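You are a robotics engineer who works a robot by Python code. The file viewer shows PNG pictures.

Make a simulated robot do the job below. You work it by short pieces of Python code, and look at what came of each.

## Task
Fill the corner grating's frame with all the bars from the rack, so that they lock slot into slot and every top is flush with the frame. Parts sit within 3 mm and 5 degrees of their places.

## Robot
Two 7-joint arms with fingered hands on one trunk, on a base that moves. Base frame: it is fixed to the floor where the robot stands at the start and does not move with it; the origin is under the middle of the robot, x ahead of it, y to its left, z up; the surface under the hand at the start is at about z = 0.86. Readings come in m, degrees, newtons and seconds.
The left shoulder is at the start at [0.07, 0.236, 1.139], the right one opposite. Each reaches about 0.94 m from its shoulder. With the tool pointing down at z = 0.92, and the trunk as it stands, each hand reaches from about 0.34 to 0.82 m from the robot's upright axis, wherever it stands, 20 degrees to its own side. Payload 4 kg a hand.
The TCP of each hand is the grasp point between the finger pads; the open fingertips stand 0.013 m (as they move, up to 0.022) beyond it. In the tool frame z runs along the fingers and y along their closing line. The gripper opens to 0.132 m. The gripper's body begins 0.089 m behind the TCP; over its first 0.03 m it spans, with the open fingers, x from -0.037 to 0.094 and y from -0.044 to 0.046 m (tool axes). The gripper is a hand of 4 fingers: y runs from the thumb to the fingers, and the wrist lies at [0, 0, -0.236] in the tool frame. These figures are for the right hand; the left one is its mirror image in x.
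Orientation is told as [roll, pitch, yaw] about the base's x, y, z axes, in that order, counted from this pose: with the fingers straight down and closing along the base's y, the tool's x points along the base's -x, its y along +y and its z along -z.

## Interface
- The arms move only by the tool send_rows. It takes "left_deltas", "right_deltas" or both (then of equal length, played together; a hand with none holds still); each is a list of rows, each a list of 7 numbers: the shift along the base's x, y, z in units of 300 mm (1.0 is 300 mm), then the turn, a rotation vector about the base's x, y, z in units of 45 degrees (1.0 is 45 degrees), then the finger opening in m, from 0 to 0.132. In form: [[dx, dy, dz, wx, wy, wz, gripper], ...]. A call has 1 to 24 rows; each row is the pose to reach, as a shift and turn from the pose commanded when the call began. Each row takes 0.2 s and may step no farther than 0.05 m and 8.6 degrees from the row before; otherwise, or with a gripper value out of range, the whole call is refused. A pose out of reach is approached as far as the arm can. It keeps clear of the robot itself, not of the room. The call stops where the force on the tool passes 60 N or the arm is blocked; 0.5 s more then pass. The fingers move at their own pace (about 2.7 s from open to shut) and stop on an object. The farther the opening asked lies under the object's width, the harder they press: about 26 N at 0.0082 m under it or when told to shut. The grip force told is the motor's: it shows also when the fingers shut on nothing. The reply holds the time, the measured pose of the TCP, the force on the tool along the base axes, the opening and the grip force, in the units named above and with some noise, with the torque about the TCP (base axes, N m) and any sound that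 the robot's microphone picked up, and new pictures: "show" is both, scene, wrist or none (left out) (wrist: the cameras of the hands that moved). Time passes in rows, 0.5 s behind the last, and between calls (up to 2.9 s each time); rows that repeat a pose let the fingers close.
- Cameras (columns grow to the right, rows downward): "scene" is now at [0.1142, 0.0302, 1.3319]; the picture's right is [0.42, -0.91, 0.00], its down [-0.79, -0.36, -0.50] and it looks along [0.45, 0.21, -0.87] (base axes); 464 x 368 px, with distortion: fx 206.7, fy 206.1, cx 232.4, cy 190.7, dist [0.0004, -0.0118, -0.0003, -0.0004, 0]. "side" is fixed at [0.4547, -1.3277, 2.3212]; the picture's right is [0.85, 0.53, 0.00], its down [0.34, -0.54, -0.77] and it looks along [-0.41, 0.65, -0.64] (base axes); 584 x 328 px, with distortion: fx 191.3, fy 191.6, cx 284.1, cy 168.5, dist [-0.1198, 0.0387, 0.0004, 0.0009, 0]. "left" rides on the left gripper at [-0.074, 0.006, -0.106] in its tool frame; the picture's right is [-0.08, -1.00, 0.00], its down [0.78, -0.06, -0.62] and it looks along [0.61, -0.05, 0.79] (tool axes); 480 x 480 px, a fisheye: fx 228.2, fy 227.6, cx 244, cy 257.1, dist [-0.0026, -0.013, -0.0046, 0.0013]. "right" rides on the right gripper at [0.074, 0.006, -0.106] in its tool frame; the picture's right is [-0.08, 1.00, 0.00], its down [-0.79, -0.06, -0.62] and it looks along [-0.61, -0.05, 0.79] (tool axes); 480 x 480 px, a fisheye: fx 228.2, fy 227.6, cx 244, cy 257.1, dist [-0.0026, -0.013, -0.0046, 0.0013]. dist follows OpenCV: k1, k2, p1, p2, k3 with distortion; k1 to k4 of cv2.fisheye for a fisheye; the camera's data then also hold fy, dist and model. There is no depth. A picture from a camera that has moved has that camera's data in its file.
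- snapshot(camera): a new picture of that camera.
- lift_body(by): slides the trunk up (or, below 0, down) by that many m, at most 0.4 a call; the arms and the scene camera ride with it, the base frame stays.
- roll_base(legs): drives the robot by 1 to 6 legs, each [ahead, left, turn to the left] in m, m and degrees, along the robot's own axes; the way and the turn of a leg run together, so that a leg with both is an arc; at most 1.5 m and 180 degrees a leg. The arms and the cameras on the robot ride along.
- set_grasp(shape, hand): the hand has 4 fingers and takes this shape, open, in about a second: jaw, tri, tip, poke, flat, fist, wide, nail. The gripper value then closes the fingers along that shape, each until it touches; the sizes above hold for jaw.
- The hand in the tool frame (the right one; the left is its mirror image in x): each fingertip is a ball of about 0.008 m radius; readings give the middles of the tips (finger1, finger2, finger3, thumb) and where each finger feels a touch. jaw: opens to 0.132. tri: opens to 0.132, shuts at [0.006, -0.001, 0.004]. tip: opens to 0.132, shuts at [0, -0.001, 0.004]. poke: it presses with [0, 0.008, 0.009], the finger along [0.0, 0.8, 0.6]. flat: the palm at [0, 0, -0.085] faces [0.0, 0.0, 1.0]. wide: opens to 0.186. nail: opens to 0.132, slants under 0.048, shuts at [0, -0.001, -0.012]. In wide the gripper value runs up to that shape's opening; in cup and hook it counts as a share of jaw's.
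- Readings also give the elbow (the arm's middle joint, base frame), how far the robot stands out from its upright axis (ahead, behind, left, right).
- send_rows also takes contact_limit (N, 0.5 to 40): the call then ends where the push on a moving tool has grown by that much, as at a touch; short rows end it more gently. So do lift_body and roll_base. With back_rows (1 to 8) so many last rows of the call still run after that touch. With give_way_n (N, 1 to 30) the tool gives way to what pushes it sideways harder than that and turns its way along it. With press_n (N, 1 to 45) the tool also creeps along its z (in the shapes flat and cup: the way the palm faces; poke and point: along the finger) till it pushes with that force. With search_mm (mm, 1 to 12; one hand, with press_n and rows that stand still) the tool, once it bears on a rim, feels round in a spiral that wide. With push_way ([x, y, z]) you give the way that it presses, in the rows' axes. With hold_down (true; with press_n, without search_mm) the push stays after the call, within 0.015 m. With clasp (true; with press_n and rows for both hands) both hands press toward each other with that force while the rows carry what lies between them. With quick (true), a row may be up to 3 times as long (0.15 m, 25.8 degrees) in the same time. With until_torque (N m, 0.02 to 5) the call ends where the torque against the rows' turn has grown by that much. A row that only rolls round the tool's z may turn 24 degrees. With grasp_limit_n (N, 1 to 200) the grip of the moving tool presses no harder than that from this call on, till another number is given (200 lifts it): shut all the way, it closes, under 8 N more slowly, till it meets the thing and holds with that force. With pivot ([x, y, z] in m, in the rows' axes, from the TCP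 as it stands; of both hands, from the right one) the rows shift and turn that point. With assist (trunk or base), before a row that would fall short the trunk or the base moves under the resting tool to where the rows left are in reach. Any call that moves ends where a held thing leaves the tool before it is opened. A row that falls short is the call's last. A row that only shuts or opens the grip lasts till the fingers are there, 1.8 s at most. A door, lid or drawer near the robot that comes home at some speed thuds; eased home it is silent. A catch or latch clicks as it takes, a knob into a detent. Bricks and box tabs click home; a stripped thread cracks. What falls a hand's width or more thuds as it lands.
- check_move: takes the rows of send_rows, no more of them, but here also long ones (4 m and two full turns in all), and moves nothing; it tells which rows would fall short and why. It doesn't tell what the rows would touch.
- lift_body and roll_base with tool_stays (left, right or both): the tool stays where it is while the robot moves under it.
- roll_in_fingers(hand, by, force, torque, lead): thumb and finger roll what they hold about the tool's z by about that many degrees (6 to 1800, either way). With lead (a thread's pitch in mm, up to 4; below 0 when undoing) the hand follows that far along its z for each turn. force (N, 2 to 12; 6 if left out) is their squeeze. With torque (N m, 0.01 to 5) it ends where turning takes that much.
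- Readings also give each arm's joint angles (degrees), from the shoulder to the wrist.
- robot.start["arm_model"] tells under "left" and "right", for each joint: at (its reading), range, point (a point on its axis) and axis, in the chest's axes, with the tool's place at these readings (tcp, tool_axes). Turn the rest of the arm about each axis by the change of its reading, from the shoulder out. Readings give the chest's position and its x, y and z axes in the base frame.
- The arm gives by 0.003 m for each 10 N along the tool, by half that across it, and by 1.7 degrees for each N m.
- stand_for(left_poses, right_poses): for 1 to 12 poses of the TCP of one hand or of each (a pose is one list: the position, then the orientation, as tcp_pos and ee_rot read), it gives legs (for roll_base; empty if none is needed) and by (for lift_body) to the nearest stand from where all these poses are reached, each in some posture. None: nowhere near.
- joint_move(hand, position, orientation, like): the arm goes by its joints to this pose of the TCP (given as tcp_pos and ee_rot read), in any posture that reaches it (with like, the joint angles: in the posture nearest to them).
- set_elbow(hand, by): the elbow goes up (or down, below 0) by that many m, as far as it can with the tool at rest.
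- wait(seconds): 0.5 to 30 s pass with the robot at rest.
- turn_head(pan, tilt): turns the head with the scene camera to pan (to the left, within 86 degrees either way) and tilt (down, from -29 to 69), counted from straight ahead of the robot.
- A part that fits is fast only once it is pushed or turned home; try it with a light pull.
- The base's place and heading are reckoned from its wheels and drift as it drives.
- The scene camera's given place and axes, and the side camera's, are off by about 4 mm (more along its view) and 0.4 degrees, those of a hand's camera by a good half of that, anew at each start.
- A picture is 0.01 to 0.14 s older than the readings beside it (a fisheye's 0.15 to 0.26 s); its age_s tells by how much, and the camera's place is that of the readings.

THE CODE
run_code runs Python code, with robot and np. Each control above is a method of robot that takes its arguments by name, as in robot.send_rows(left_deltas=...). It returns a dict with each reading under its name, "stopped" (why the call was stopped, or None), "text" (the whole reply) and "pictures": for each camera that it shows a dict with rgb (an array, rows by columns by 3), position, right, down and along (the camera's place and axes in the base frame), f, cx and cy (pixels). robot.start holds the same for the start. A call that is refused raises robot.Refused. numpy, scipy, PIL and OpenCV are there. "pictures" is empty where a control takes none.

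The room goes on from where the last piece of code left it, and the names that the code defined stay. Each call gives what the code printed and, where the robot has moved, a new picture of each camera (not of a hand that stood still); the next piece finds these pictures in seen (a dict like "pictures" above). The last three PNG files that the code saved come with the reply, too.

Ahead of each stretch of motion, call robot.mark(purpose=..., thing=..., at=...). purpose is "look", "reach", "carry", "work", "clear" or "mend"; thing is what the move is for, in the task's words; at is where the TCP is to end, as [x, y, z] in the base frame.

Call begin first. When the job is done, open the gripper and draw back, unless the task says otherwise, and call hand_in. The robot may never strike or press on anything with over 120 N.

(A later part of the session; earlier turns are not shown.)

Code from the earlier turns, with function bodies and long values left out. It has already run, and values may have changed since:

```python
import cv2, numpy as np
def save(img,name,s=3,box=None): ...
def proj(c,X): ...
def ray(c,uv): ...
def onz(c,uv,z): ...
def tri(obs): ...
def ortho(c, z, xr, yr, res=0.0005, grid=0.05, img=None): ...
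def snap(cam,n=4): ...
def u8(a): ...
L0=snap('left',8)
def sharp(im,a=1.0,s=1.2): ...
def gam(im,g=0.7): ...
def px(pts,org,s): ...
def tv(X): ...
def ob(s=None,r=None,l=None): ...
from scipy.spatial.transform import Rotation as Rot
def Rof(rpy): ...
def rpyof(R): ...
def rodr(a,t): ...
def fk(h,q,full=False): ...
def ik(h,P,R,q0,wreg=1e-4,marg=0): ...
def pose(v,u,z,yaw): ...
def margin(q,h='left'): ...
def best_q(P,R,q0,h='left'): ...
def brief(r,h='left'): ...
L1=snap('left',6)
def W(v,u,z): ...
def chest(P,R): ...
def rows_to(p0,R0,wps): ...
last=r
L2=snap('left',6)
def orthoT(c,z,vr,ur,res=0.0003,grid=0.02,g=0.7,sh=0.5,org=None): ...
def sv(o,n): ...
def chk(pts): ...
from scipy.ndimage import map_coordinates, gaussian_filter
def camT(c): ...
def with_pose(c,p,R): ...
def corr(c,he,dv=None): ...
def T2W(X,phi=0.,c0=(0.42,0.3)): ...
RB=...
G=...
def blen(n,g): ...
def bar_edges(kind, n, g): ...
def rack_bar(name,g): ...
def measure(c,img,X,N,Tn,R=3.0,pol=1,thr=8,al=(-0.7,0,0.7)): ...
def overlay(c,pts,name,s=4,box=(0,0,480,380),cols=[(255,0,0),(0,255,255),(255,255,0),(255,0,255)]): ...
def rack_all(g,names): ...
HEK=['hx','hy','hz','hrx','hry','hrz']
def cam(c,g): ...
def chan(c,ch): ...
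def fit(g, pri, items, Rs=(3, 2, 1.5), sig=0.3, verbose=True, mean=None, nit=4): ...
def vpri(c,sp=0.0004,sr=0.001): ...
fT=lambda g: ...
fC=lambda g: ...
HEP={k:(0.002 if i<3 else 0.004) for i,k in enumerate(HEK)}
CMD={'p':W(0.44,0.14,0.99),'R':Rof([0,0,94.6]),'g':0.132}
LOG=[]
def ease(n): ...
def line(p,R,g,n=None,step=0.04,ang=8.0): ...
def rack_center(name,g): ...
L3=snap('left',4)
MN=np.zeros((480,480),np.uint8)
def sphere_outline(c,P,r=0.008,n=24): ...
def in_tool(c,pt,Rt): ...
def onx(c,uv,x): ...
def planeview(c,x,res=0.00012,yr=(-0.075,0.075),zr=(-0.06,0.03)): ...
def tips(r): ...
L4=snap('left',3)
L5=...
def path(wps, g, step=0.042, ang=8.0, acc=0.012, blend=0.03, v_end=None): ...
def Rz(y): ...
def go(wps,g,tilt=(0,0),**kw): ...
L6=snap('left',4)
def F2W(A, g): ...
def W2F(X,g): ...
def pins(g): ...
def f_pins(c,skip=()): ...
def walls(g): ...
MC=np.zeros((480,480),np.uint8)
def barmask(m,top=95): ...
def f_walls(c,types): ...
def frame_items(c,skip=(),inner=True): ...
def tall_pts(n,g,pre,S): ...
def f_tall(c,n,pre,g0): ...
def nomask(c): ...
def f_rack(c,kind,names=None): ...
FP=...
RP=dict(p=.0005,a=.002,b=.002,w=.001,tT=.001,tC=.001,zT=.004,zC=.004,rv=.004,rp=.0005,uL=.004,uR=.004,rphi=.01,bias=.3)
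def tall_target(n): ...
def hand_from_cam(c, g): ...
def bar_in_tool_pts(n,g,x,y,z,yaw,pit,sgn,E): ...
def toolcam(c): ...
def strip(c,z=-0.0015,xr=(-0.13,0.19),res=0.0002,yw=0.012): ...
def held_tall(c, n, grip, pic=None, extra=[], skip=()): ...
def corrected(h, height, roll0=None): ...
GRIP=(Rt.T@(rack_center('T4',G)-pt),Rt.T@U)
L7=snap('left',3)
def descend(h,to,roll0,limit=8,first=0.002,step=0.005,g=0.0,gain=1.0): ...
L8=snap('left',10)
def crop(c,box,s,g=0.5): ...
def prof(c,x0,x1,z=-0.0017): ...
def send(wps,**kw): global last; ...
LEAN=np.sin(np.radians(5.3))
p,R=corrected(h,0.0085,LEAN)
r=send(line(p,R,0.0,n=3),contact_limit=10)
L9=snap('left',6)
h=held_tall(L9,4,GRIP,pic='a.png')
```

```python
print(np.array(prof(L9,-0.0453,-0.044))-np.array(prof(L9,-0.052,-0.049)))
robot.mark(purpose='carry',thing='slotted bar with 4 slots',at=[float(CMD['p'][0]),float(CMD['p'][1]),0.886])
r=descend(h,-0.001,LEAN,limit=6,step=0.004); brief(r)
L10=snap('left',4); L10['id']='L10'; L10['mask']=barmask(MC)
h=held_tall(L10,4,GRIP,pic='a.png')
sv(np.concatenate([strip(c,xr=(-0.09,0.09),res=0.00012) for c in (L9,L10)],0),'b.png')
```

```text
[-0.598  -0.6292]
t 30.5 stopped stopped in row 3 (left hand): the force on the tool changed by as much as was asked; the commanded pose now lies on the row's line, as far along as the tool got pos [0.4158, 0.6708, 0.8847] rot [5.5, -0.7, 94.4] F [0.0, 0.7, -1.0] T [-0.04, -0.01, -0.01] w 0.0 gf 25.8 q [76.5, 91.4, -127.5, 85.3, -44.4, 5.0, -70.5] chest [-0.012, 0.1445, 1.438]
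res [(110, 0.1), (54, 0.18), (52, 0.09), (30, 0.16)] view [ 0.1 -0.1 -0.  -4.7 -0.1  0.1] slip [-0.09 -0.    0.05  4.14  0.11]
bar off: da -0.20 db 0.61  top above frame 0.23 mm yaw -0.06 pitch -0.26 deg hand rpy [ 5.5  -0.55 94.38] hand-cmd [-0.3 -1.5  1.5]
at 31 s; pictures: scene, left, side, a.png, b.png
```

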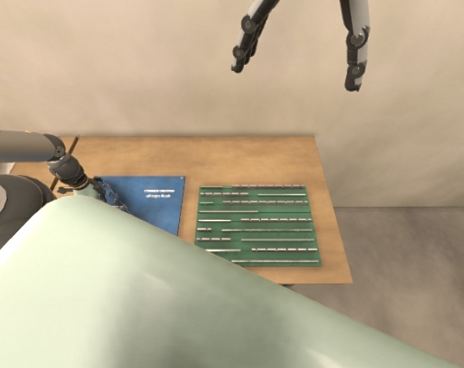

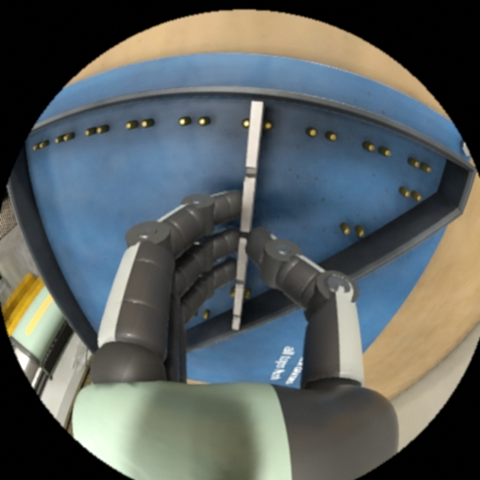

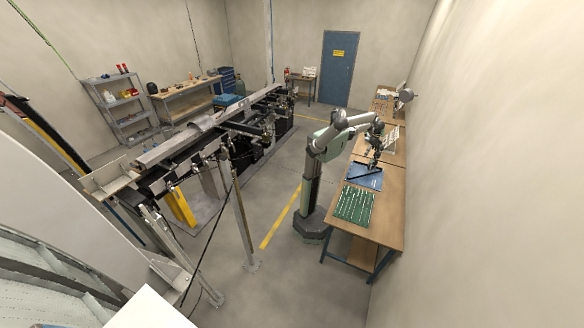

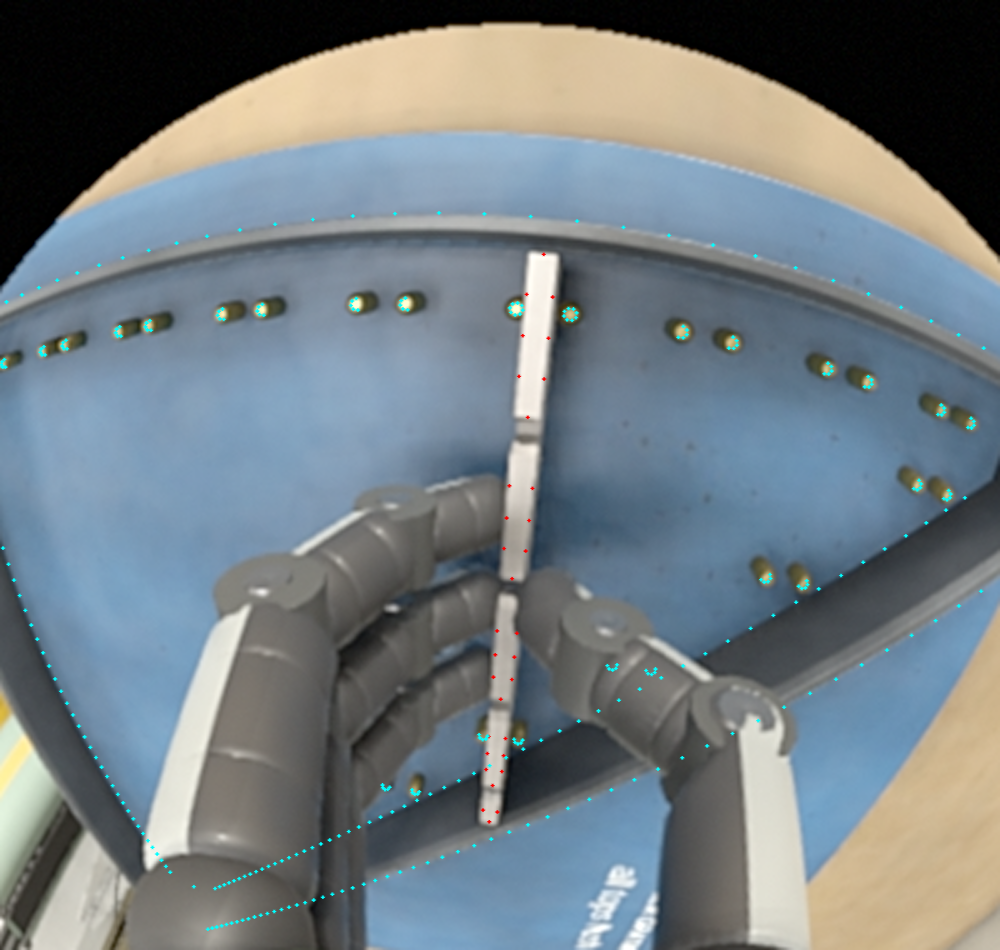

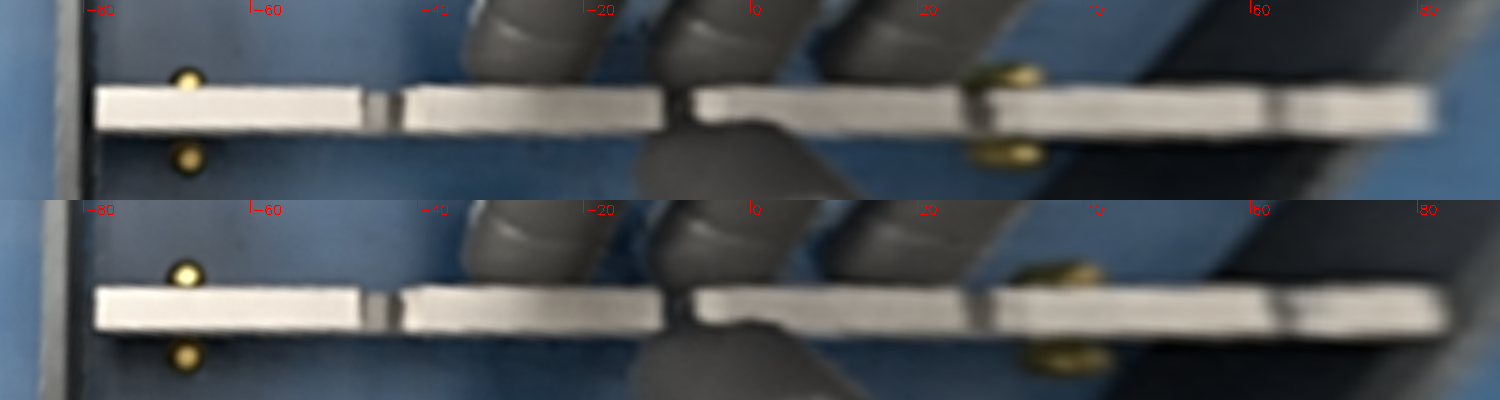

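```python
LEAND=5.4
def go(wps,g,rp=(None,0.),check=False,**kw):
    sk={k:kw.pop(k) for k in list(kw) if k in('step','ang','acc','blend')}
    e0=rpyof(CMD['R']); y0=e0[2]+360*np.round((CMD['yaw']-e0[2])/360); CMD['yaw']=y0
    r1=LEAND if rp[0] is None else rp[0]
    Pp,Yy,f=path(wps,g,**sk); gs=g(f) if callable(g) else [g]*len(f)
    k_=np.clip((f-0.1)/0.7,0,1)
    rows=[(p,Rof([e0[0]+(r1-e0[0])*k,e0[1]+(rp[1]-e0[1])*k,y]),float(gg)) for p,y,k,gg in zip(Pp,Yy,k_,gs)]
    pre=kw.pop('pre',[]); rows=pre+rows; Yy=np.r_[[y0]*len(pre),Yy]
    if check:
        t=robot.check_move(left_deltas=rows_to(CMD['p'],CMD['R'],[r for r,y in zip(rows,Yy) if abs(y-y0)<179][::2][:24]))['text'].split('\n')[0]; print(len(rows),t)
        if 'every row' not in t: raise RuntimeError('reach')
    i=0
    while i<len(rows):
        j=min(i+24,len(rows))
        while abs(Yy[j-1]-CMD['yaw'])>179.9: j-=1
        r=send(rows[i:j],**kw); CMD['yaw']=Yy[j-1]; i=j
        if r['stopped']: print('STOP',r['stopped']); raise RuntimeError('stopped')
    return r
INRACK=set(RB)-{'T4'}; PLACED={}
VIEWS=[]
def view(n=3,mask=None):
    c=snap('left',n); c['id']='V%d'%len(VIEWS); c['mask']=mask; c['inrack']=set(INRACK); c['placed']=set(PLACED); VIEWS.append(c); return c
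def grasp_s(name):
    n=RB[name][2]; L=blen(n,G)
    if name in GS: return GS[name]
    k=(n-1)//2 if n%2 else n//2-1
    return G['a']+k*G['p']+(-0.0073 if n%2 else 0.0073)
GS={}
def grasp_pt(name,g=None):
    g=g or G; n,sg=RB[name][2:]
    eu=T2W(np.array([0,1.,0]),g['rphi'])-T2W(np.zeros(3),g['rphi'])
    return rack_center(name,g)+sg*(grasp_s(name)-blen(n,g)/2)*eu,eu
def rack_fit(c):
    vp=vpri(c,0.0015,0.004); it=[(c,f_rack(c,k,c['inrack']),'R',1,'bias') for k in 'TC' if any(n[0]==k for n in c['inrack'])]
    it=[i for i in it if len(i[1](G)[0])]+rack_extra(c)
    g=fit(G,vp,it,Rs=(5,3,1.5),verbose=False,nit=2); pt,Rt=hand_from_cam(c,g)
    print('rack res',[(len(r),round(float(np.median(np.abs(r))*0.3),2)) for r in g['_rs'] if len(r)],'view',np.round([g[k]*1e3 for k in vp],1),'rpy',rpyof(Rt).round(2),'hand-cmd',np.round((pt-CMD['p'])*1e3,1))
    return g,pt,Rt
def rack_extra(c): return []
GOFF=np.array([0,-0.00105,-0.0015])
def fl(p): return [float(x) for x in p]
def title(name): return ('slotted bar with %d slots' if name[0]=='T' else 'cross bar with %d slots')%RB[name][2]
def to_rack(name,opening=0.016,rel=0.014,check=False,yaw=94.56,hov=0.024):
    P,eu=grasp_pt(name); R=Rof([LEAND,0,yaw]); tgt=P-R@GOFF
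    p=CMD['p'].copy(); up=p.copy(); up[2]=0.935
    robot.mark(purpose='clear',thing=HELD[0],at=fl(up))
    r=send([(CMD['p'],CMD['R'],rel)]); 
    robot.mark(purpose='reach',thing=title(name),at=fl(tgt))
    y0=CMD['yaw']; a,b=tv(p),tv(tgt); wps=[(up,y0,0.025)]
    f=(a[1]-0.33)/(a[1]-b[1]); vm=a[0]+f*(b[0]-a[0])
    if vm<0.37: wps.append((W(0.385,0.33,0.945),y0+f*(yaw-y0),0.12))
    wps+=[(np.array([tgt[0],tgt[1],0.935]),yaw,0.015),(tgt+np.array([0,0,hov]),yaw)]
    r=go(wps,lambda f:np.where(f>0.12,opening,rel),check=check); brief(r); return r
HELD=['slotted bar with 4 slots']
PLACED['T4']=dict(a=h['Ha'],b=h['Hb'],z=h['Hz'],yaw=h['Hyaw'])
CMD['yaw']=94.5
r=to_rack('T5',opening=0.018,check=True)
c=view(mask=np.maximum(MN,MC)); g,pt,Rt=rack_fit(c); print(Rt.T@(grasp_pt('T5')[0]-pt)*1e3)
```

```text
16 every row is in reach
t 35.6 stopped None pos [0.5116, 0.1989, 0.9084] rot [5.5, 0.0, 94.5] F [-0.2, 0.2, 0.1] T [-0.01, -0.02, 0.02] w 0.0176 gf 0.0 q [74.7, 40.0, -107.8, 90.4, -63.7, -6.7, -16.2] chest [-0.0106, 0.1414, 1.4422]
rack res [(145, 0.12), (141, 0.14)] view [-0.6 -0.3  1.5  0.5  1.4  1.1] rpy [ 5.47  0.04 94.56] hand-cmd [-1.9 -0.3  1.7]
[-0.1654 -5.4511 23.8621]
at 36 s; pictures: scene, left, side
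```

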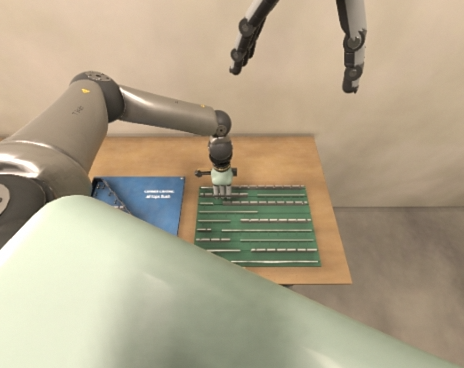

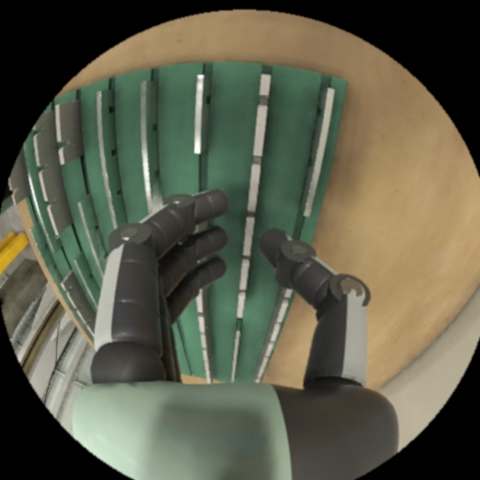

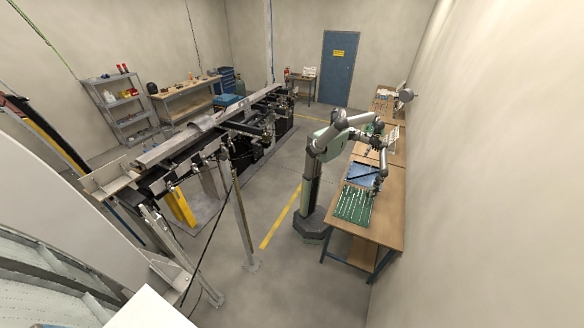

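```python
MNC=np.maximum(MN,MC)
def grasp(name,g,pt,Rt,opening=0.018,goff=None):
    global GRIP,GV
    goff=GOFF if goff is None else goff
    P,eu=grasp_pt(name,g); e=rpyof(Rt); yaw=np.degrees(np.arctan2(eu[1],eu[0]))
    if abs((e[2]-yaw+180)%360-180)>90: yaw+=180
    Rd=Rof([LEAND,0,yaw]); pd=P-Rd@goff
    p=CMD['p']+(pd-pt); R=Rd@Rt.T@CMD['R']; p0=CMD['p']
    rows=[(np.r_[p0[:2]+(p[:2]-p0[:2])*k,p0[2]+(p[2]-p0[2])*f],R,opening) for k,f in ((0.8,0.25),(1,0.6),(1,0.88),(1,1))]+[(p,R,opening),(p,R,0.0)]
    r=send(rows); brief(r); print('touch',r.get('left_touch'))
    GV=view(2,MNC); g,pt,Rt=rack_fit(GV); _,eu=grasp_pt(name,g)
    GRIP=(Rt.T@(rack_center(name,g)-pt),Rt.T@eu); print('grip',(GRIP[0]*1e3).round(2),'grasp pt',(Rt.T@(grasp_pt(name,g)[0]-pt)*1e3).round(2),GRIP[1])
    INRACK.discard(name); HELD[0]=title(name)
    return r
cH=c
sv(orthoT(cam(c,g),0.860,(0.32,0.59),(0.0,0.27),res=0.0003),'a.png')
r=grasp('T5',g,pt,Rt)
```

```text
t 38.2 stopped None pos [0.515, 0.1998, 0.882] rot [5.5, -0.1, 94.5] F [-1.0, 0.3, -0.1] T [0.03, 0.0, 0.05] w 0.0013 gf 25.6 q [72.1, 38.3, -108.5, 86.2, -61.1, -7.0, -18.5] chest [-0.0105, 0.1411, 1.4421]
touch [[-0.0229, 0.0023, 0.0045], [-0.0001, 0.002, 0.005], [0.0224, 0.002, 0.0044], [-0.0002, -0.0038, 0.0028]]
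rack res [(116, 0.21), (148, 0.2)] view [ 0.  -0.6  0.  -1.1 -2.2  0.8] rpy [ 5.36  0.05 94.52] hand-cmd [-1.6 -0.4  0.5]
grip [ 2.1  -0.62 -2.65] grasp pt [-0.1  -0.62 -2.65] [-1.      0.0008 -0.0008]
at 38 s; pictures: scene, left, side, a.png
```

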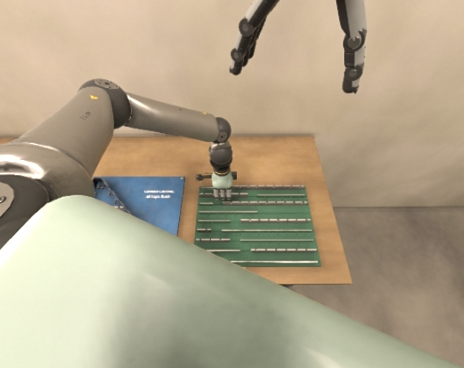

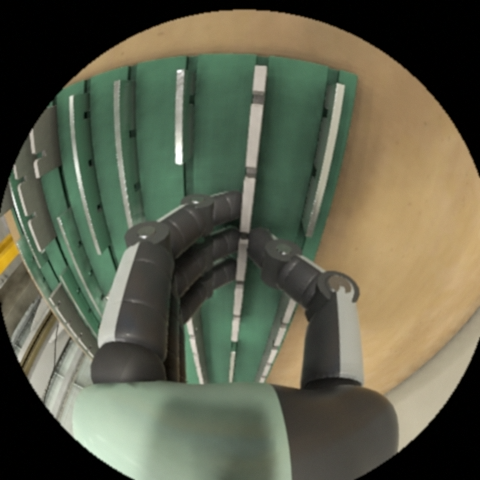

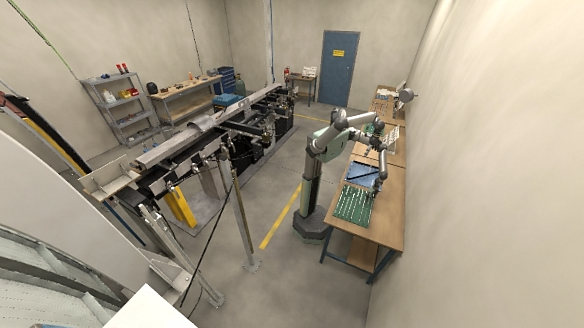

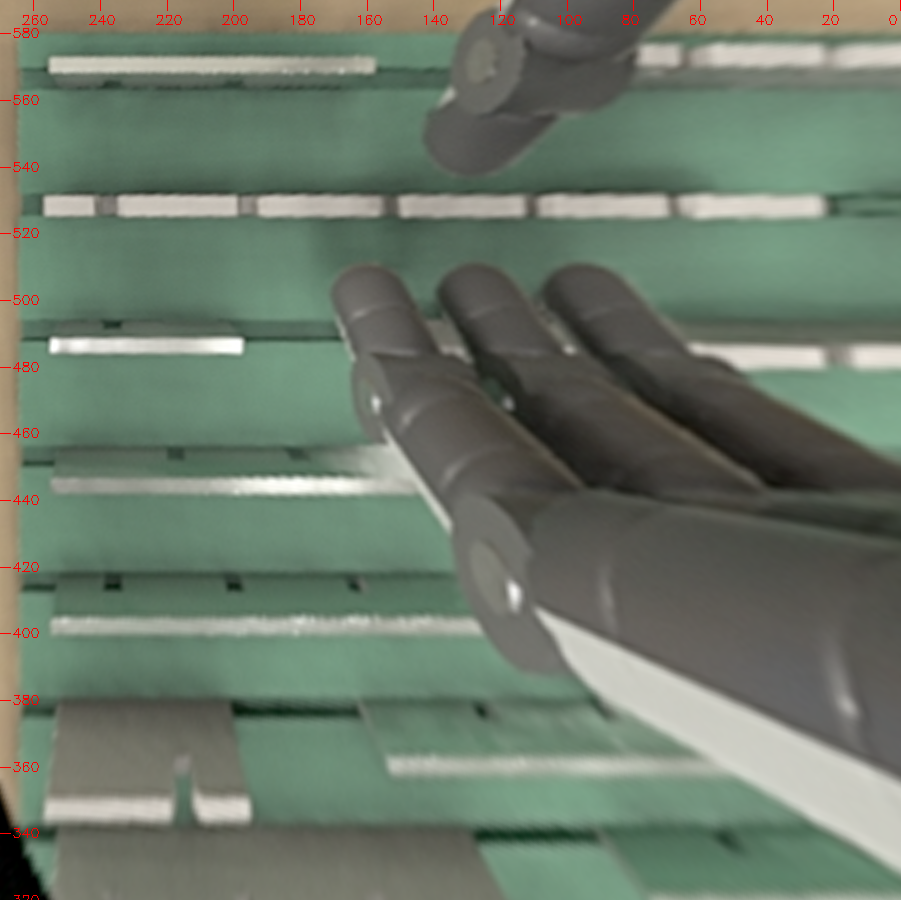

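```python
RB['C6']=(5,1,6,-1); RB['C3']=(4,1,3,1); RB['C5']=(7,-1,5,-1)
def f_placed(c,g0=None):
    fs=[]
    for nm in c['placed']:
        if nm[0]!='T': continue
        gg=dict(G); pl=PLACED[nm]; gg.update(Qa=pl['a'],Qb=pl['b'],Qz=pl['z'],Qyaw=pl['yaw'],Qpit=0.)
        fs.append(f_tall(c,RB[nm][2],'Q',gg)(gg))
    o=[np.concatenate([f[i] for f in fs]) for i in range(3)]
    return lambda g:o
def to_frame(name,hov=0.036,check=False):
    n,sg=RB[name][2:]; a,b=tall_target(n); B=F2W(np.array([a,b,G['zF']+hov]),G)
    y0=CMD['yaw']; yaw=94.58+(180 if sg>0 else 0); R=Rof([LEAND,0,yaw]); tgt=B-R@GRIP[0]
    p=CMD['p'].copy(); up=p.copy(); up[2]=0.945
    robot.mark(purpose='carry',thing=title(name),at=fl(tgt-[0,0,hov]))
    a,b=tv(p),tv(tgt); wps=[(up,y0,0.022)]
    f=(a[1]-0.33)/(a[1]-b[1]); vm=a[0]+f*(b[0]-a[0])
    if vm<0.37: wps.append((W(0.385,0.33,0.955),y0+f*(yaw-y0),0.12))
    wps+=[(np.array([tgt[0],tgt[1],0.952]),yaw,0.012),(tgt,yaw)]
    r=go(wps,0.0,check=check,acc=0.009); brief(r); return r
def look_tall(name,pic=None):
    c=view(3,barmask(MC,0 if RB[name][2]>4 else 90))
    return held_tall(c,RB[name][2],GRIP,pic=pic)
r=to_frame('T5',check=True)
h=look_tall('T5','a.png')
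```

```text
29 every row is in reach
t 45.0 stopped None pos [0.3825, 0.6464, 0.9232] rot [5.6, -0.2, -85.5] F [0.4, 0.3, -1.9] T [0.01, 0.02, 0.0] w 0.0012 gf 26.7 q [67.9, 107.0, -118.5, 105.5, -34.9, -7.3, 107.9] chest [-0.0129, 0.1436, 1.4396]
res [(50, 0.12), (29, 0.07), (32, 0.13), (36, 0.2)] view [ 3.8 -0.3  0.4  1.7  3.2  1.4] slip [-0.2  -0.07  0.07 -1.25 -0.03]
bar off: da 1.47 db 1.10  top above frame 37.18 mm yaw -0.11 pitch 0.06 deg hand rpy [  5.31  -0.01 -85.5 ] hand-cmd [ 1.7 -1.   1.1]
at 45 s; pictures: scene, left, side, a.png
```

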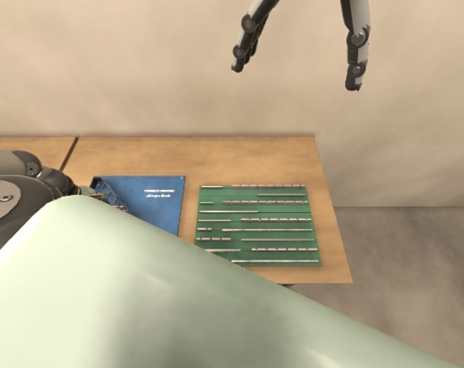

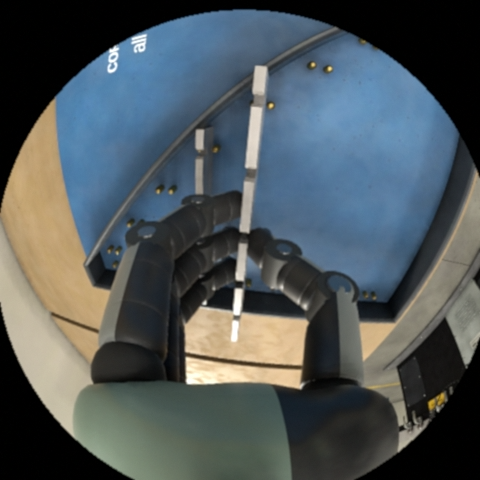

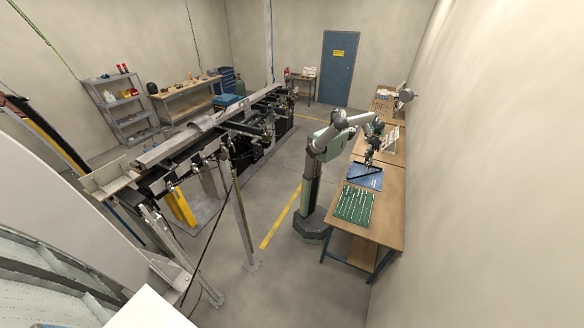

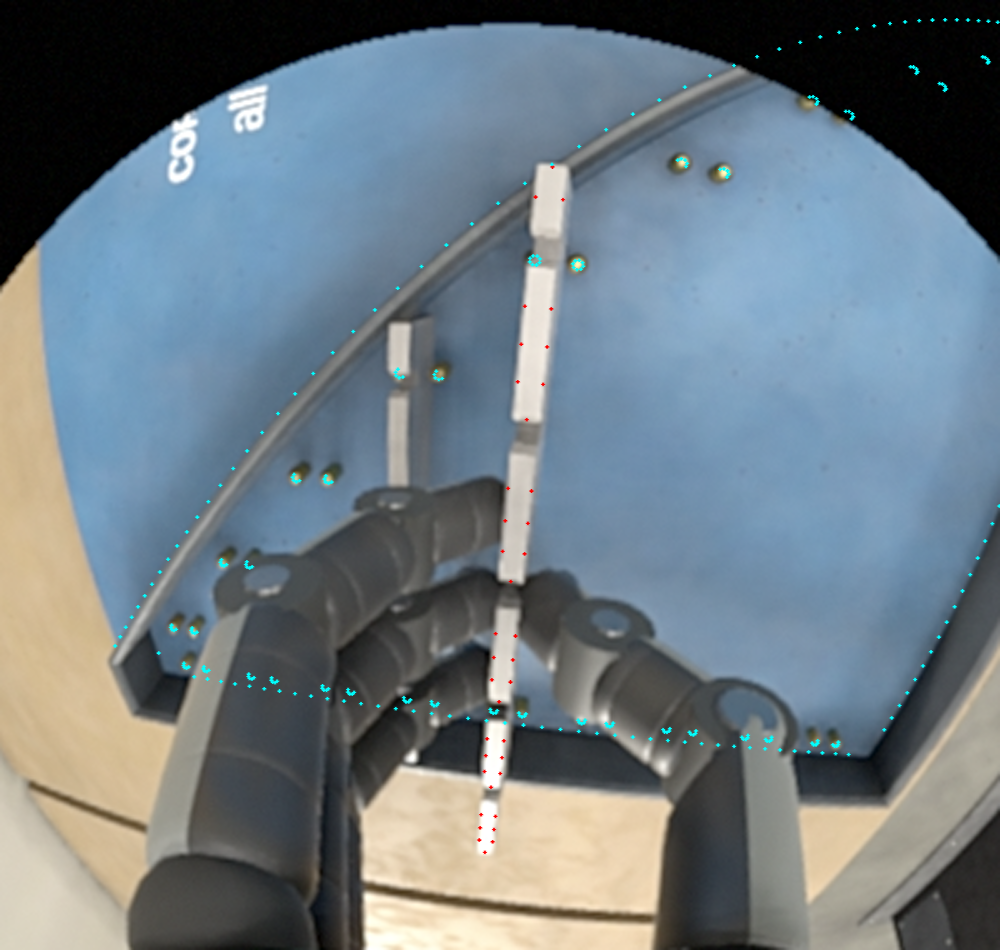

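```python
def bundle(fviews,rviews,extra_pri={},Rs=(3,2,1.5),loose=()):
    pri={**FP,**RP,**HEP,**extra_pri}; pri['ch']=0.001
    for c in fviews+rviews: pri.update(vpri(c,0.0007,0.002))
    for c in loose: pri.update(vpri(c,0.005,0.01))
    mean={k:0. for k in pri if k[0] in 'LV' or k in HEK}
    g=dict(G)
    items=[i for c in fviews for i in frame_items(c)]
    for c in rviews:
        for k in 'TC':
            if any(n[0]==k for n in c.get('inrack',RB)): items.append((c,f_rack(c,k,c.get('inrack')),'R',1,'bias'))
    g=fit(g,pri,items,Rs=Rs,mean=mean,verbose=False,nit=2)
    print(' '.join('%s=%.2f(%.2f)'%((k,)+((g[k],g['_sd'][k]) if 'bias' in k else (g[k]*1e3,g['_sd'][k]*1e3))) for k in pri if k[0] not in 'LV'))
    for c in {c['id']:c for c in fviews+rviews}.values(): print(c['id'],np.round([g[k]*1e3 for k in vpri(c)],1),end='; ')
    return g
def keep(g,c):
    for k in vpri(c): G[k]=g[k]
keep(h,VIEWS[-1]); keep(g,cH)
for c in (L7,L9,L10): keep(fit(G,vpri(c,.0015,.004),frame_items(c),Rs=(4,2.5),verbose=False,nit=2),c)
gb=bundle([L0,L1,L6,L7,L9,L10,VIEWS[-1]],[L0,L1,L2,L3,L4,cH,GV],Rs=(4,2.5,1.5),loose=[L0])
c=VIEWS[-1]
print(); print(np.array(prof(c,-0.0438,-0.0425,z=-0.0026))-np.array(prof(c,-0.051,-0.048,z=-0.0026)),np.array(prof(GV,-0.0438,-0.0425,z=-0.0026))-np.array(prof(GV,-0.051,-0.048,z=-0.0026)))
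sv(np.concatenate([strip(c_,xr=(-0.11,0.11),res=0.00014,z=-0.0026) for c_ in (GV,c)],0),'b.png')
```

```text
fv=252.54(0.43) fu=714.68(0.40) fphi=-0.56(0.81) zP=856.88(1.31) zF=886.85(1.30) ps=11.53(0.04) pl=13.79(0.16) ph=35.55(0.16) zd=864.15(1.30) pr=1.38(0.04) r0=35.77(0.20) hs=378.78(0.56) sw=351.36(0.43) wt=5.33(0.19) biasp=0.74(0.04) biasf=-0.25(0.07) biast=-0.18(0.09) p=35.95(0.03) a=35.14(0.06) b=16.14(0.08) w=7.50(0.10) tT=4.55(0.03) tC=3.61(0.04) zT=883.99(1.30) zC=874.00(1.30) rv=261.70(0.38) rp=38.02(0.03) uL=252.95(0.34) uR=-177.64(0.54) rphi=-1.05(0.80) bias=0.45(0.01) hx=0.07(0.31) hy=-1.03(0.82) hz=-0.89(1.04) hrx=-3.33(0.64) hry=4.91(0.76) hrz=-0.77(0.86) ch=1.65(0.39)
L0 [-1.7 -1.   0.7 -2.  -3.5 -2.1]; L1 [-1.1 -0.8  0.7 -1.1 -0.2  0.5]; L6 [-0.1 -0.1 -0.3  0.6  1.8 -1.8]; L7 [ 0.2 -0.4 -0.9  0.1  0.5 -2. ]; L9 [-1.   0.3  0.8 -1.5 -0.  -0.6]; L10 [ 0.4  0.1 -0.2 -1.9  0.1  0.3]; V2 [ 1.1 -0.1  0.2  0.6  1.8  1.7]; L2 [ 1.4  1.4 -0.6  1.7  0.7  1.4]; L3 [-0.8 -0.1 -0.3  0.1  0.2  1. ]; L4 [ 0.2 -0.5 -0.4 -0.2 -0.7 -0.8]; V0 [-0.4  0.2  1.2  0.9  1.3  1. ]; V1 [ 0.3 -0.2 -0.3 -0.5 -2.1  0.5]; 
[-1.0129 -4.665 ] [-0.1903 -0.4762]
at 45 s; pictures: b.png
```

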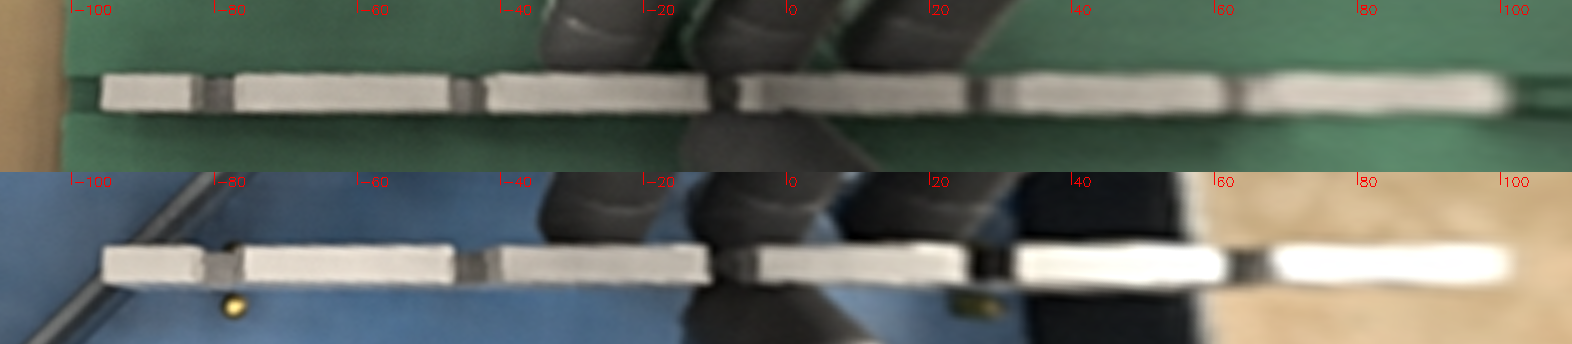

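```python
Gold=dict(G)
G.update({k:v for k,v in gb.items() if not k.startswith('_')})
c=VIEWS[-1]; c2=snap('left',12); c['rgb']=c2['rgb']; [c.pop(k) for k in list(c) if k.startswith('ch')]
def zoomstrip(c,xr,z,res=0.00005,yw=0.007,g=0.7):
    ct=toolcam(c); xs=np.arange(xr[0],xr[1],res); ys=np.arange(yw,-yw,-res); Xx,Yy=np.meshgrid(xs,ys)
    uv=proj(ct,np.stack([Xx,Yy,np.full_like(Xx,z)],-1)).astype(np.float32)
    o=u8(cv2.remap(gam(sharp(c['rgb'],0.8,1.0),g).astype(np.float32),uv[...,0],uv[...,1],cv2.INTER_CUBIC)).copy()
    for y in np.arange(-6,7,1):
        r_=int(round((yw-y*1e-3)/res)); cv2.line(o,(0,r_),(8,r_),(255,0,0),1); cv2.putText(o,'%d'%y,(10,r_+4),0,0.4,(255,0,0),1)
    return o
sv(np.concatenate([zoomstrip(c_,(-0.10,-0.035),z) for c_,z in ((GV,-0.0026),(c,-0.0026),(L7,-0.0017),(L10,-0.0017))],0),'b.png')
print(toolcam(c)['position'],last['left_fingertips'],last['left_touch'])
```

```text
[-0.0754  0.0059 -0.1059] [[-0.0227, 0.0067, 0.0054], [0.0001, 0.0072, 0.005], [0.0234, 0.0076, 0.0047], [0.0005, -0.0084, 0.0032]] [[-0.0232, 0.0019, 0.0046], [0.0003, 0.0021, 0.004], [0.0232, 0.002, 0.0037], [0.0, -0.0031, 0.0036]]
at 45 s; pictures: b.png
```

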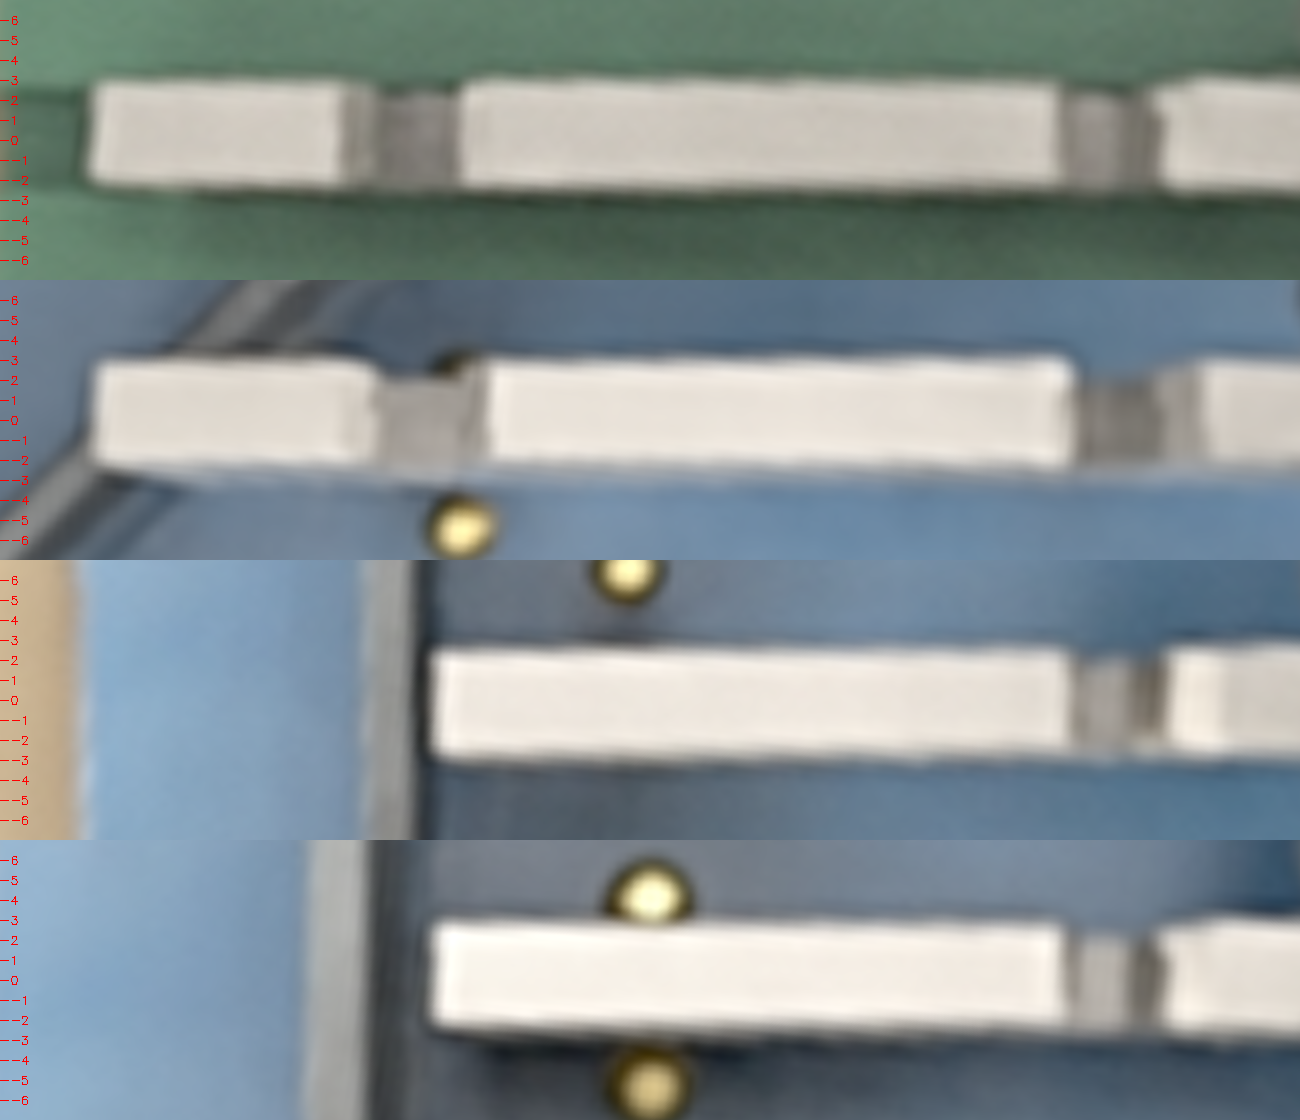

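```python
pt,Rt=hand_from_cam(GV,G); _,eu=grasp_pt('T5'); GRIP=(Rt.T@(rack_center('T5',G)-pt),Rt.T@eu); print(GRIP)
GOFF=np.array([0,0.0003,-0.0015]); LEAND=7.1; LEAN=np.sin(np.radians(7.3))
BEND=0.0008
print(G['hs']-G['r0']-0.0025-blen(9,G), G['ph']-G['a'], G['pl']-0.013)
h=held_tall(c,5,GRIP)
r=descend(h,0.0135,LEAN,limit=6,first=0.002,step=0.006); brief(r)
h=look_tall('T5','a.png')
```

```text
(array([ 0.0025,  0.0006, -0.0016]), array([-1.    ,  0.0006, -0.0002]))
0.001620367404721379 0.0004119762575933994 0.0007852694749923058
res [(49, 0.09), (30, 0.05), (32, 0.07), (36, 0.21)] view [ 1.3 -0.   0.2  0.4  2.5  1.7] slip [-0.22 -0.09  0.08 -1.38 -0.04]
bar off: da 1.36 db 0.63  top above frame 36.75 mm yaw -0.09 pitch 0.10 deg hand rpy [  5.35  -0.09 -85.48] hand-cmd [-0.7 -0.9  0.8]
t 46.5 stopped None pos [0.3815, 0.6478, 0.8992] rot [7.4, -0.1, -85.5] F [0.1, 0.0, -1.9] T [-0.01, -0.05, 0.03] w 0.0012 gf 25.7 q [67.0, 104.5, -123.5, 103.7, -27.0, -8.0, 107.7] chest [-0.0127, 0.1436, 1.4396]
res [(61, 0.07), (33, 0.09), (30, 0.06), (37, 0.25)] view [-1.  -1.5  1.8 -0.1  0.5  1.2] slip [-0.22 -0.13  0.07 -1.01 -0.03]
bar off: da -0.63 db -0.15  top above frame 15.27 mm yaw -0.09 pitch 0.19 deg hand rpy [  7.34  -0.18 -85.5 ] hand-cmd [-1.4 -0.9  2.6]
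at 47 s; pictures: scene, left, side, a.png
```

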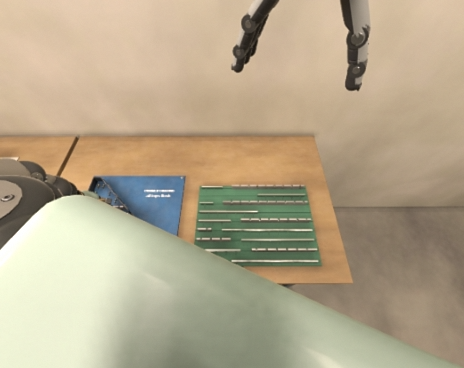

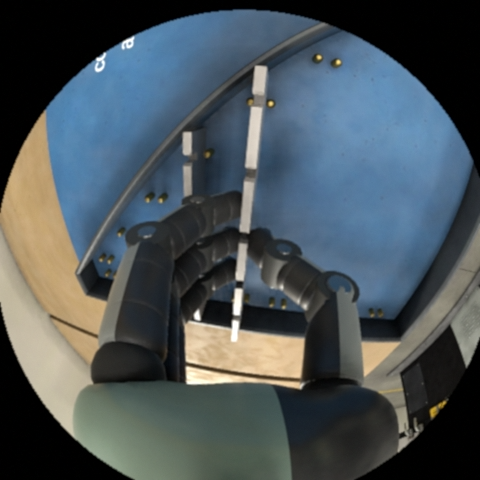

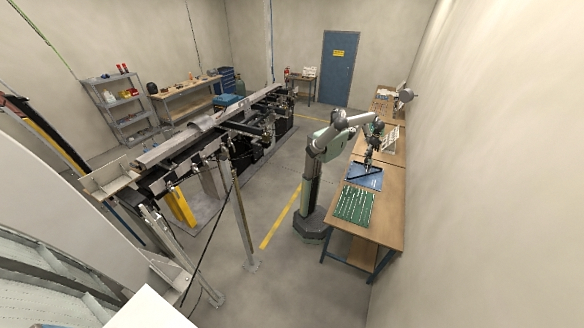

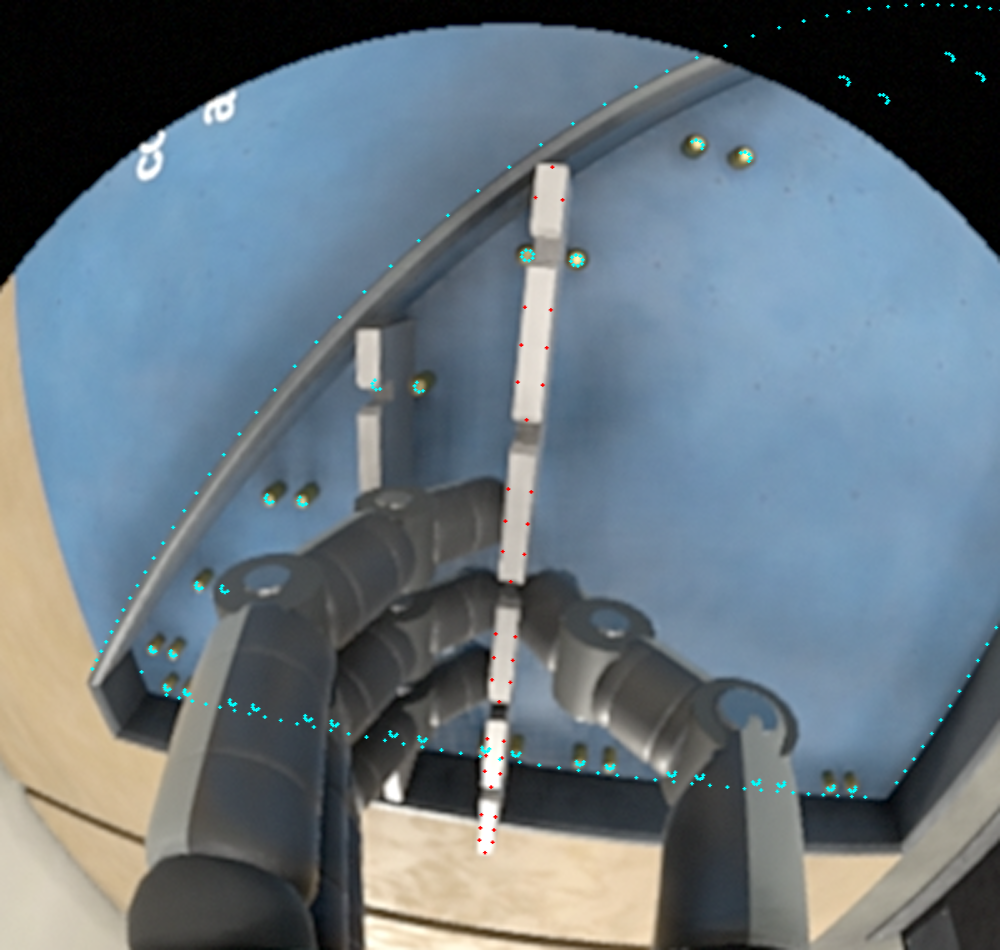

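```python
r=descend(h,-0.002,LEAN,limit=6,first=0.002,step=0.005); brief(r)
h=look_tall('T5')
sv(np.concatenate([strip(c_,xr=(-0.11,0.11),res=0.00014,z=-0.0016) for c_ in VIEWS[-2:]],0),'b.png')
```

```text
t 48.3 stopped stopped in row 5 (left hand): the force on the tool changed by as much as was asked; the commanded pose now lies on the row's line, as far along as the tool got pos [0.3826, 0.6469, 0.8851] rot [7.3, 0.2, -85.5] F [0.7, 0.5, -0.7] T [-0.05, -0.01, 0.02] w 0.0011 gf 25.2 q [66.2, 101.8, -125.3, 101.9, -24.4, -8.2, 108.8] chest [-0.013, 0.1437, 1.4391]
res [(44, 0.13), (34, 0.09), (27, 0.07), (37, 0.24)] view [-0.5 -0.7  0.5  0.   3.7  1.6] slip [-0.25  0.04  0.03 -2.87  0.12]
bar off: da 0.38 db 0.49  top above frame -0.63 mm yaw -0.17 pitch -0.26 deg hand rpy [  7.15   0.28 -85.48] hand-cmd [-0.9 -1.2 -0.6]
at 48 s; pictures: scene, left, side, b.png
```

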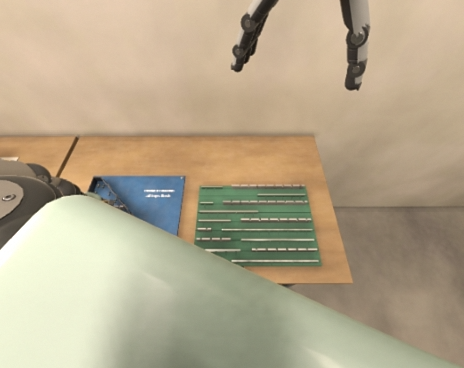

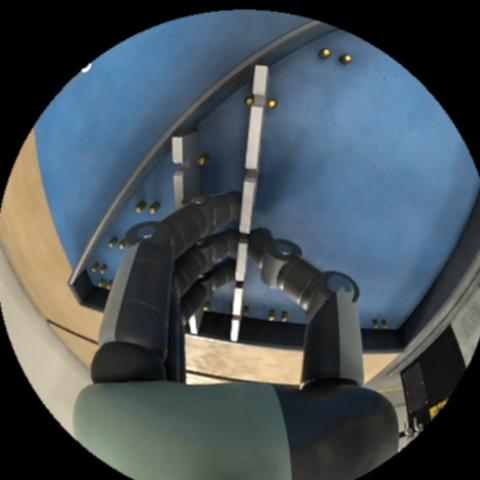

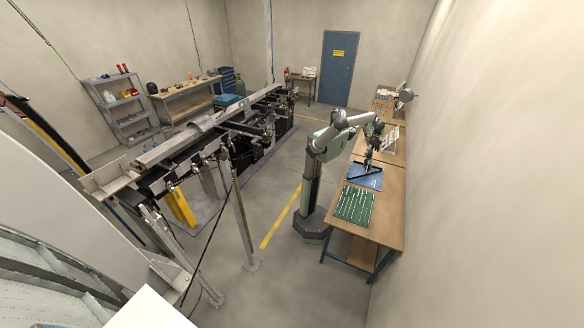

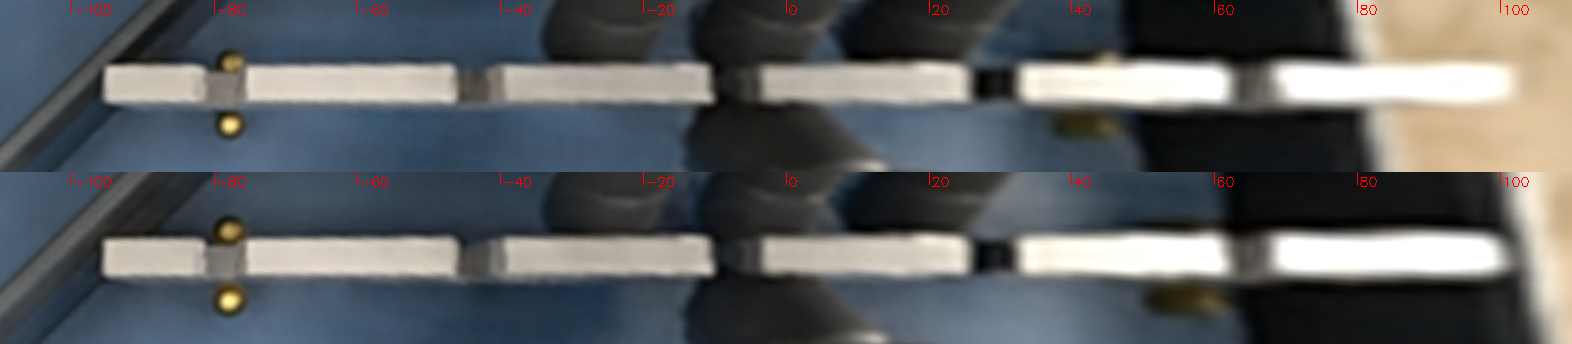

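```python
def settle(name,h):
    PLACED[name]=dict(a=h['Ha'],b=h['Hb'],z=G['zF'],yaw=h['Hyaw'])
def lean_of(c,name):
    n=RB[name][2]; L=blen(n,G); sg=RB[name][3]; ct=toolcam(c); xc,yc,zc=ct['position']; z=GRIP[0][2]; H=z-zc; k=H/(H+0.01); out=[]
    for i in range(n):
        xs=GRIP[0][0]+sg*(G['a']+i*G['p']-L/2)*GRIP[1][0]
        if not -0.1<xs<-0.035: continue
        xf=xc+(xs-xc)*k+(0.0008 if xs>-0.06 else 0)
        def edge(x0,x1,y0=None):
            X_=np.linspace(x0,x1,7); ys=np.arange(0.0005,0.0055,0.00005); Xx,Yy=np.meshgrid(X_,ys)
            uv=proj(ct,np.stack([Xx,Yy,np.full_like(Xx,z)],-1)); p=map_coordinates(chan(c,'R'),[uv[...,1],uv[...,0]],order=3).mean(1)
            d=-np.gradient(gaussian_filter(p,2)); w=np.clip(d-0.5*d.max(),0,None); return (w@ys)/w.sum()
        yt=0.5*(edge(xs-0.009,xs-0.005)+edge(xs+0.005,xs+0.009)); yf=edge(xf-0.0006,xf+0.0006)
        out.append(round(float(np.degrees(np.arcsin((yt-yc-(yf-yc)/k)/0.01))),1))
    return out
print(lean_of(VIEWS[-2],'T5'),lean_of(VIEWS[-1],'T5'),lean_of(GV,'T5'))
def fetch(name,check=False):
    global cH,gH
    to_rack(name,opening=0.017,check=check)
    cH=view(2,MNC); gH,pt,Rt=rack_fit(cH)
    e=pt-CMD['p']; assert np.linalg.norm(e)<0.006 and np.median(np.abs(gH['_rs'][0]))*0.3<0.4
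    r=grasp(name,gH,pt,Rt,opening=0.017)
    assert len(r.get('left_touch',[]))>=2 and r['stopped'] is None and abs(GRIP[0][1])<0.002
settle('T5',h)
fetch('T6',check=True)
r=to_frame('T6'); h=look_tall('T6','a.png'); print(lean_of(VIEWS[-1],'T6'))
sv(orthoT(cam(cH,gH),0.860,(0.24,0.40),(-0.19,0.15),res=0.0003),'b.png')
```

```text
[5.8, -3.1] [8.9, -8.2] [5.9, 5.6]
27 every row is in reach
t 56.5 stopped None pos [0.3026, -0.0381, 0.9055] rot [7.0, -0.1, 94.7] F [-0.4, 0.1, -0.3] T [0.04, -0.01, 0.01] w 0.0163 gf 0.0 q [72.8, 1.4, -111.3, 89.7, -65.5, -10.8, 22.1] chest [-0.0117, 0.1402, 1.439]
rack res [(108, 0.14), (102, 0.12)] view [-1.   0.7  1.2  0.3  3.7  1.4] rpy [ 6.96 -0.13 94.71] hand-cmd [-0.7  1.5 -1.2]
t 59.8 stopped None pos [0.304, -0.0415, 0.8826] rot [7.4, -0.2, 94.3] F [0.0, -0.8, -0.9] T [0.01, 0.02, 0.02] w 0.0014 gf 26.1 q [70.8, 0.4, -112.6, 85.6, -63.5, -10.5, 18.8] chest [-0.0116, 0.14, 1.4389]
touch [[-0.0232, 0.0018, 0.0047], [0.0001, 0.0016, 0.0048], [0.0232, 0.0026, 0.0047], [0.0, -0.003, 0.0045]]
rack res [(91, 0.19), (86, 0.14)] view [-0.2 -0.7 -0.9  5.  -1.5  3.4] rpy [ 7.36 -0.43 94.43] hand-cmd [-0.7 -0.2 -1.8]
grip [-2.89  0.27 -2.08] grasp pt [-1.72  0.27 -2.09] [-1.      0.0009  0.0077]
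t 67.3 stopped None pos [0.3468, 0.6307, 0.92] rot [6.9, 0.2, -85.5] F [-0.1, 0.5, -1.8] T [0.0, -0.02, 0.0] w 0.0015 gf 26.3 q [67.9, 110.7, -123.4, 111.6, -29.3, -12.3, 106.3] chest [-0.0124, 0.1441, 1.44]
res [(71, 0.09), (36, 0.07), (32, 0.05), (40, 0.16)] view [ 0.6 -1.   1.   0.   0.7  2.1] slip [  0.17  -0.53   0.04 -16.09   0.01]
bar off: da 0.06 db -0.43  top above frame 34.90 mm yaw -0.80 pitch -0.61 deg hand rpy [  6.85   0.18 -85.41] hand-cmd [-0.1 -0.1 -1.1]
[8.3]
at 67 s; pictures: scene, left, side, a.png, b.png
```

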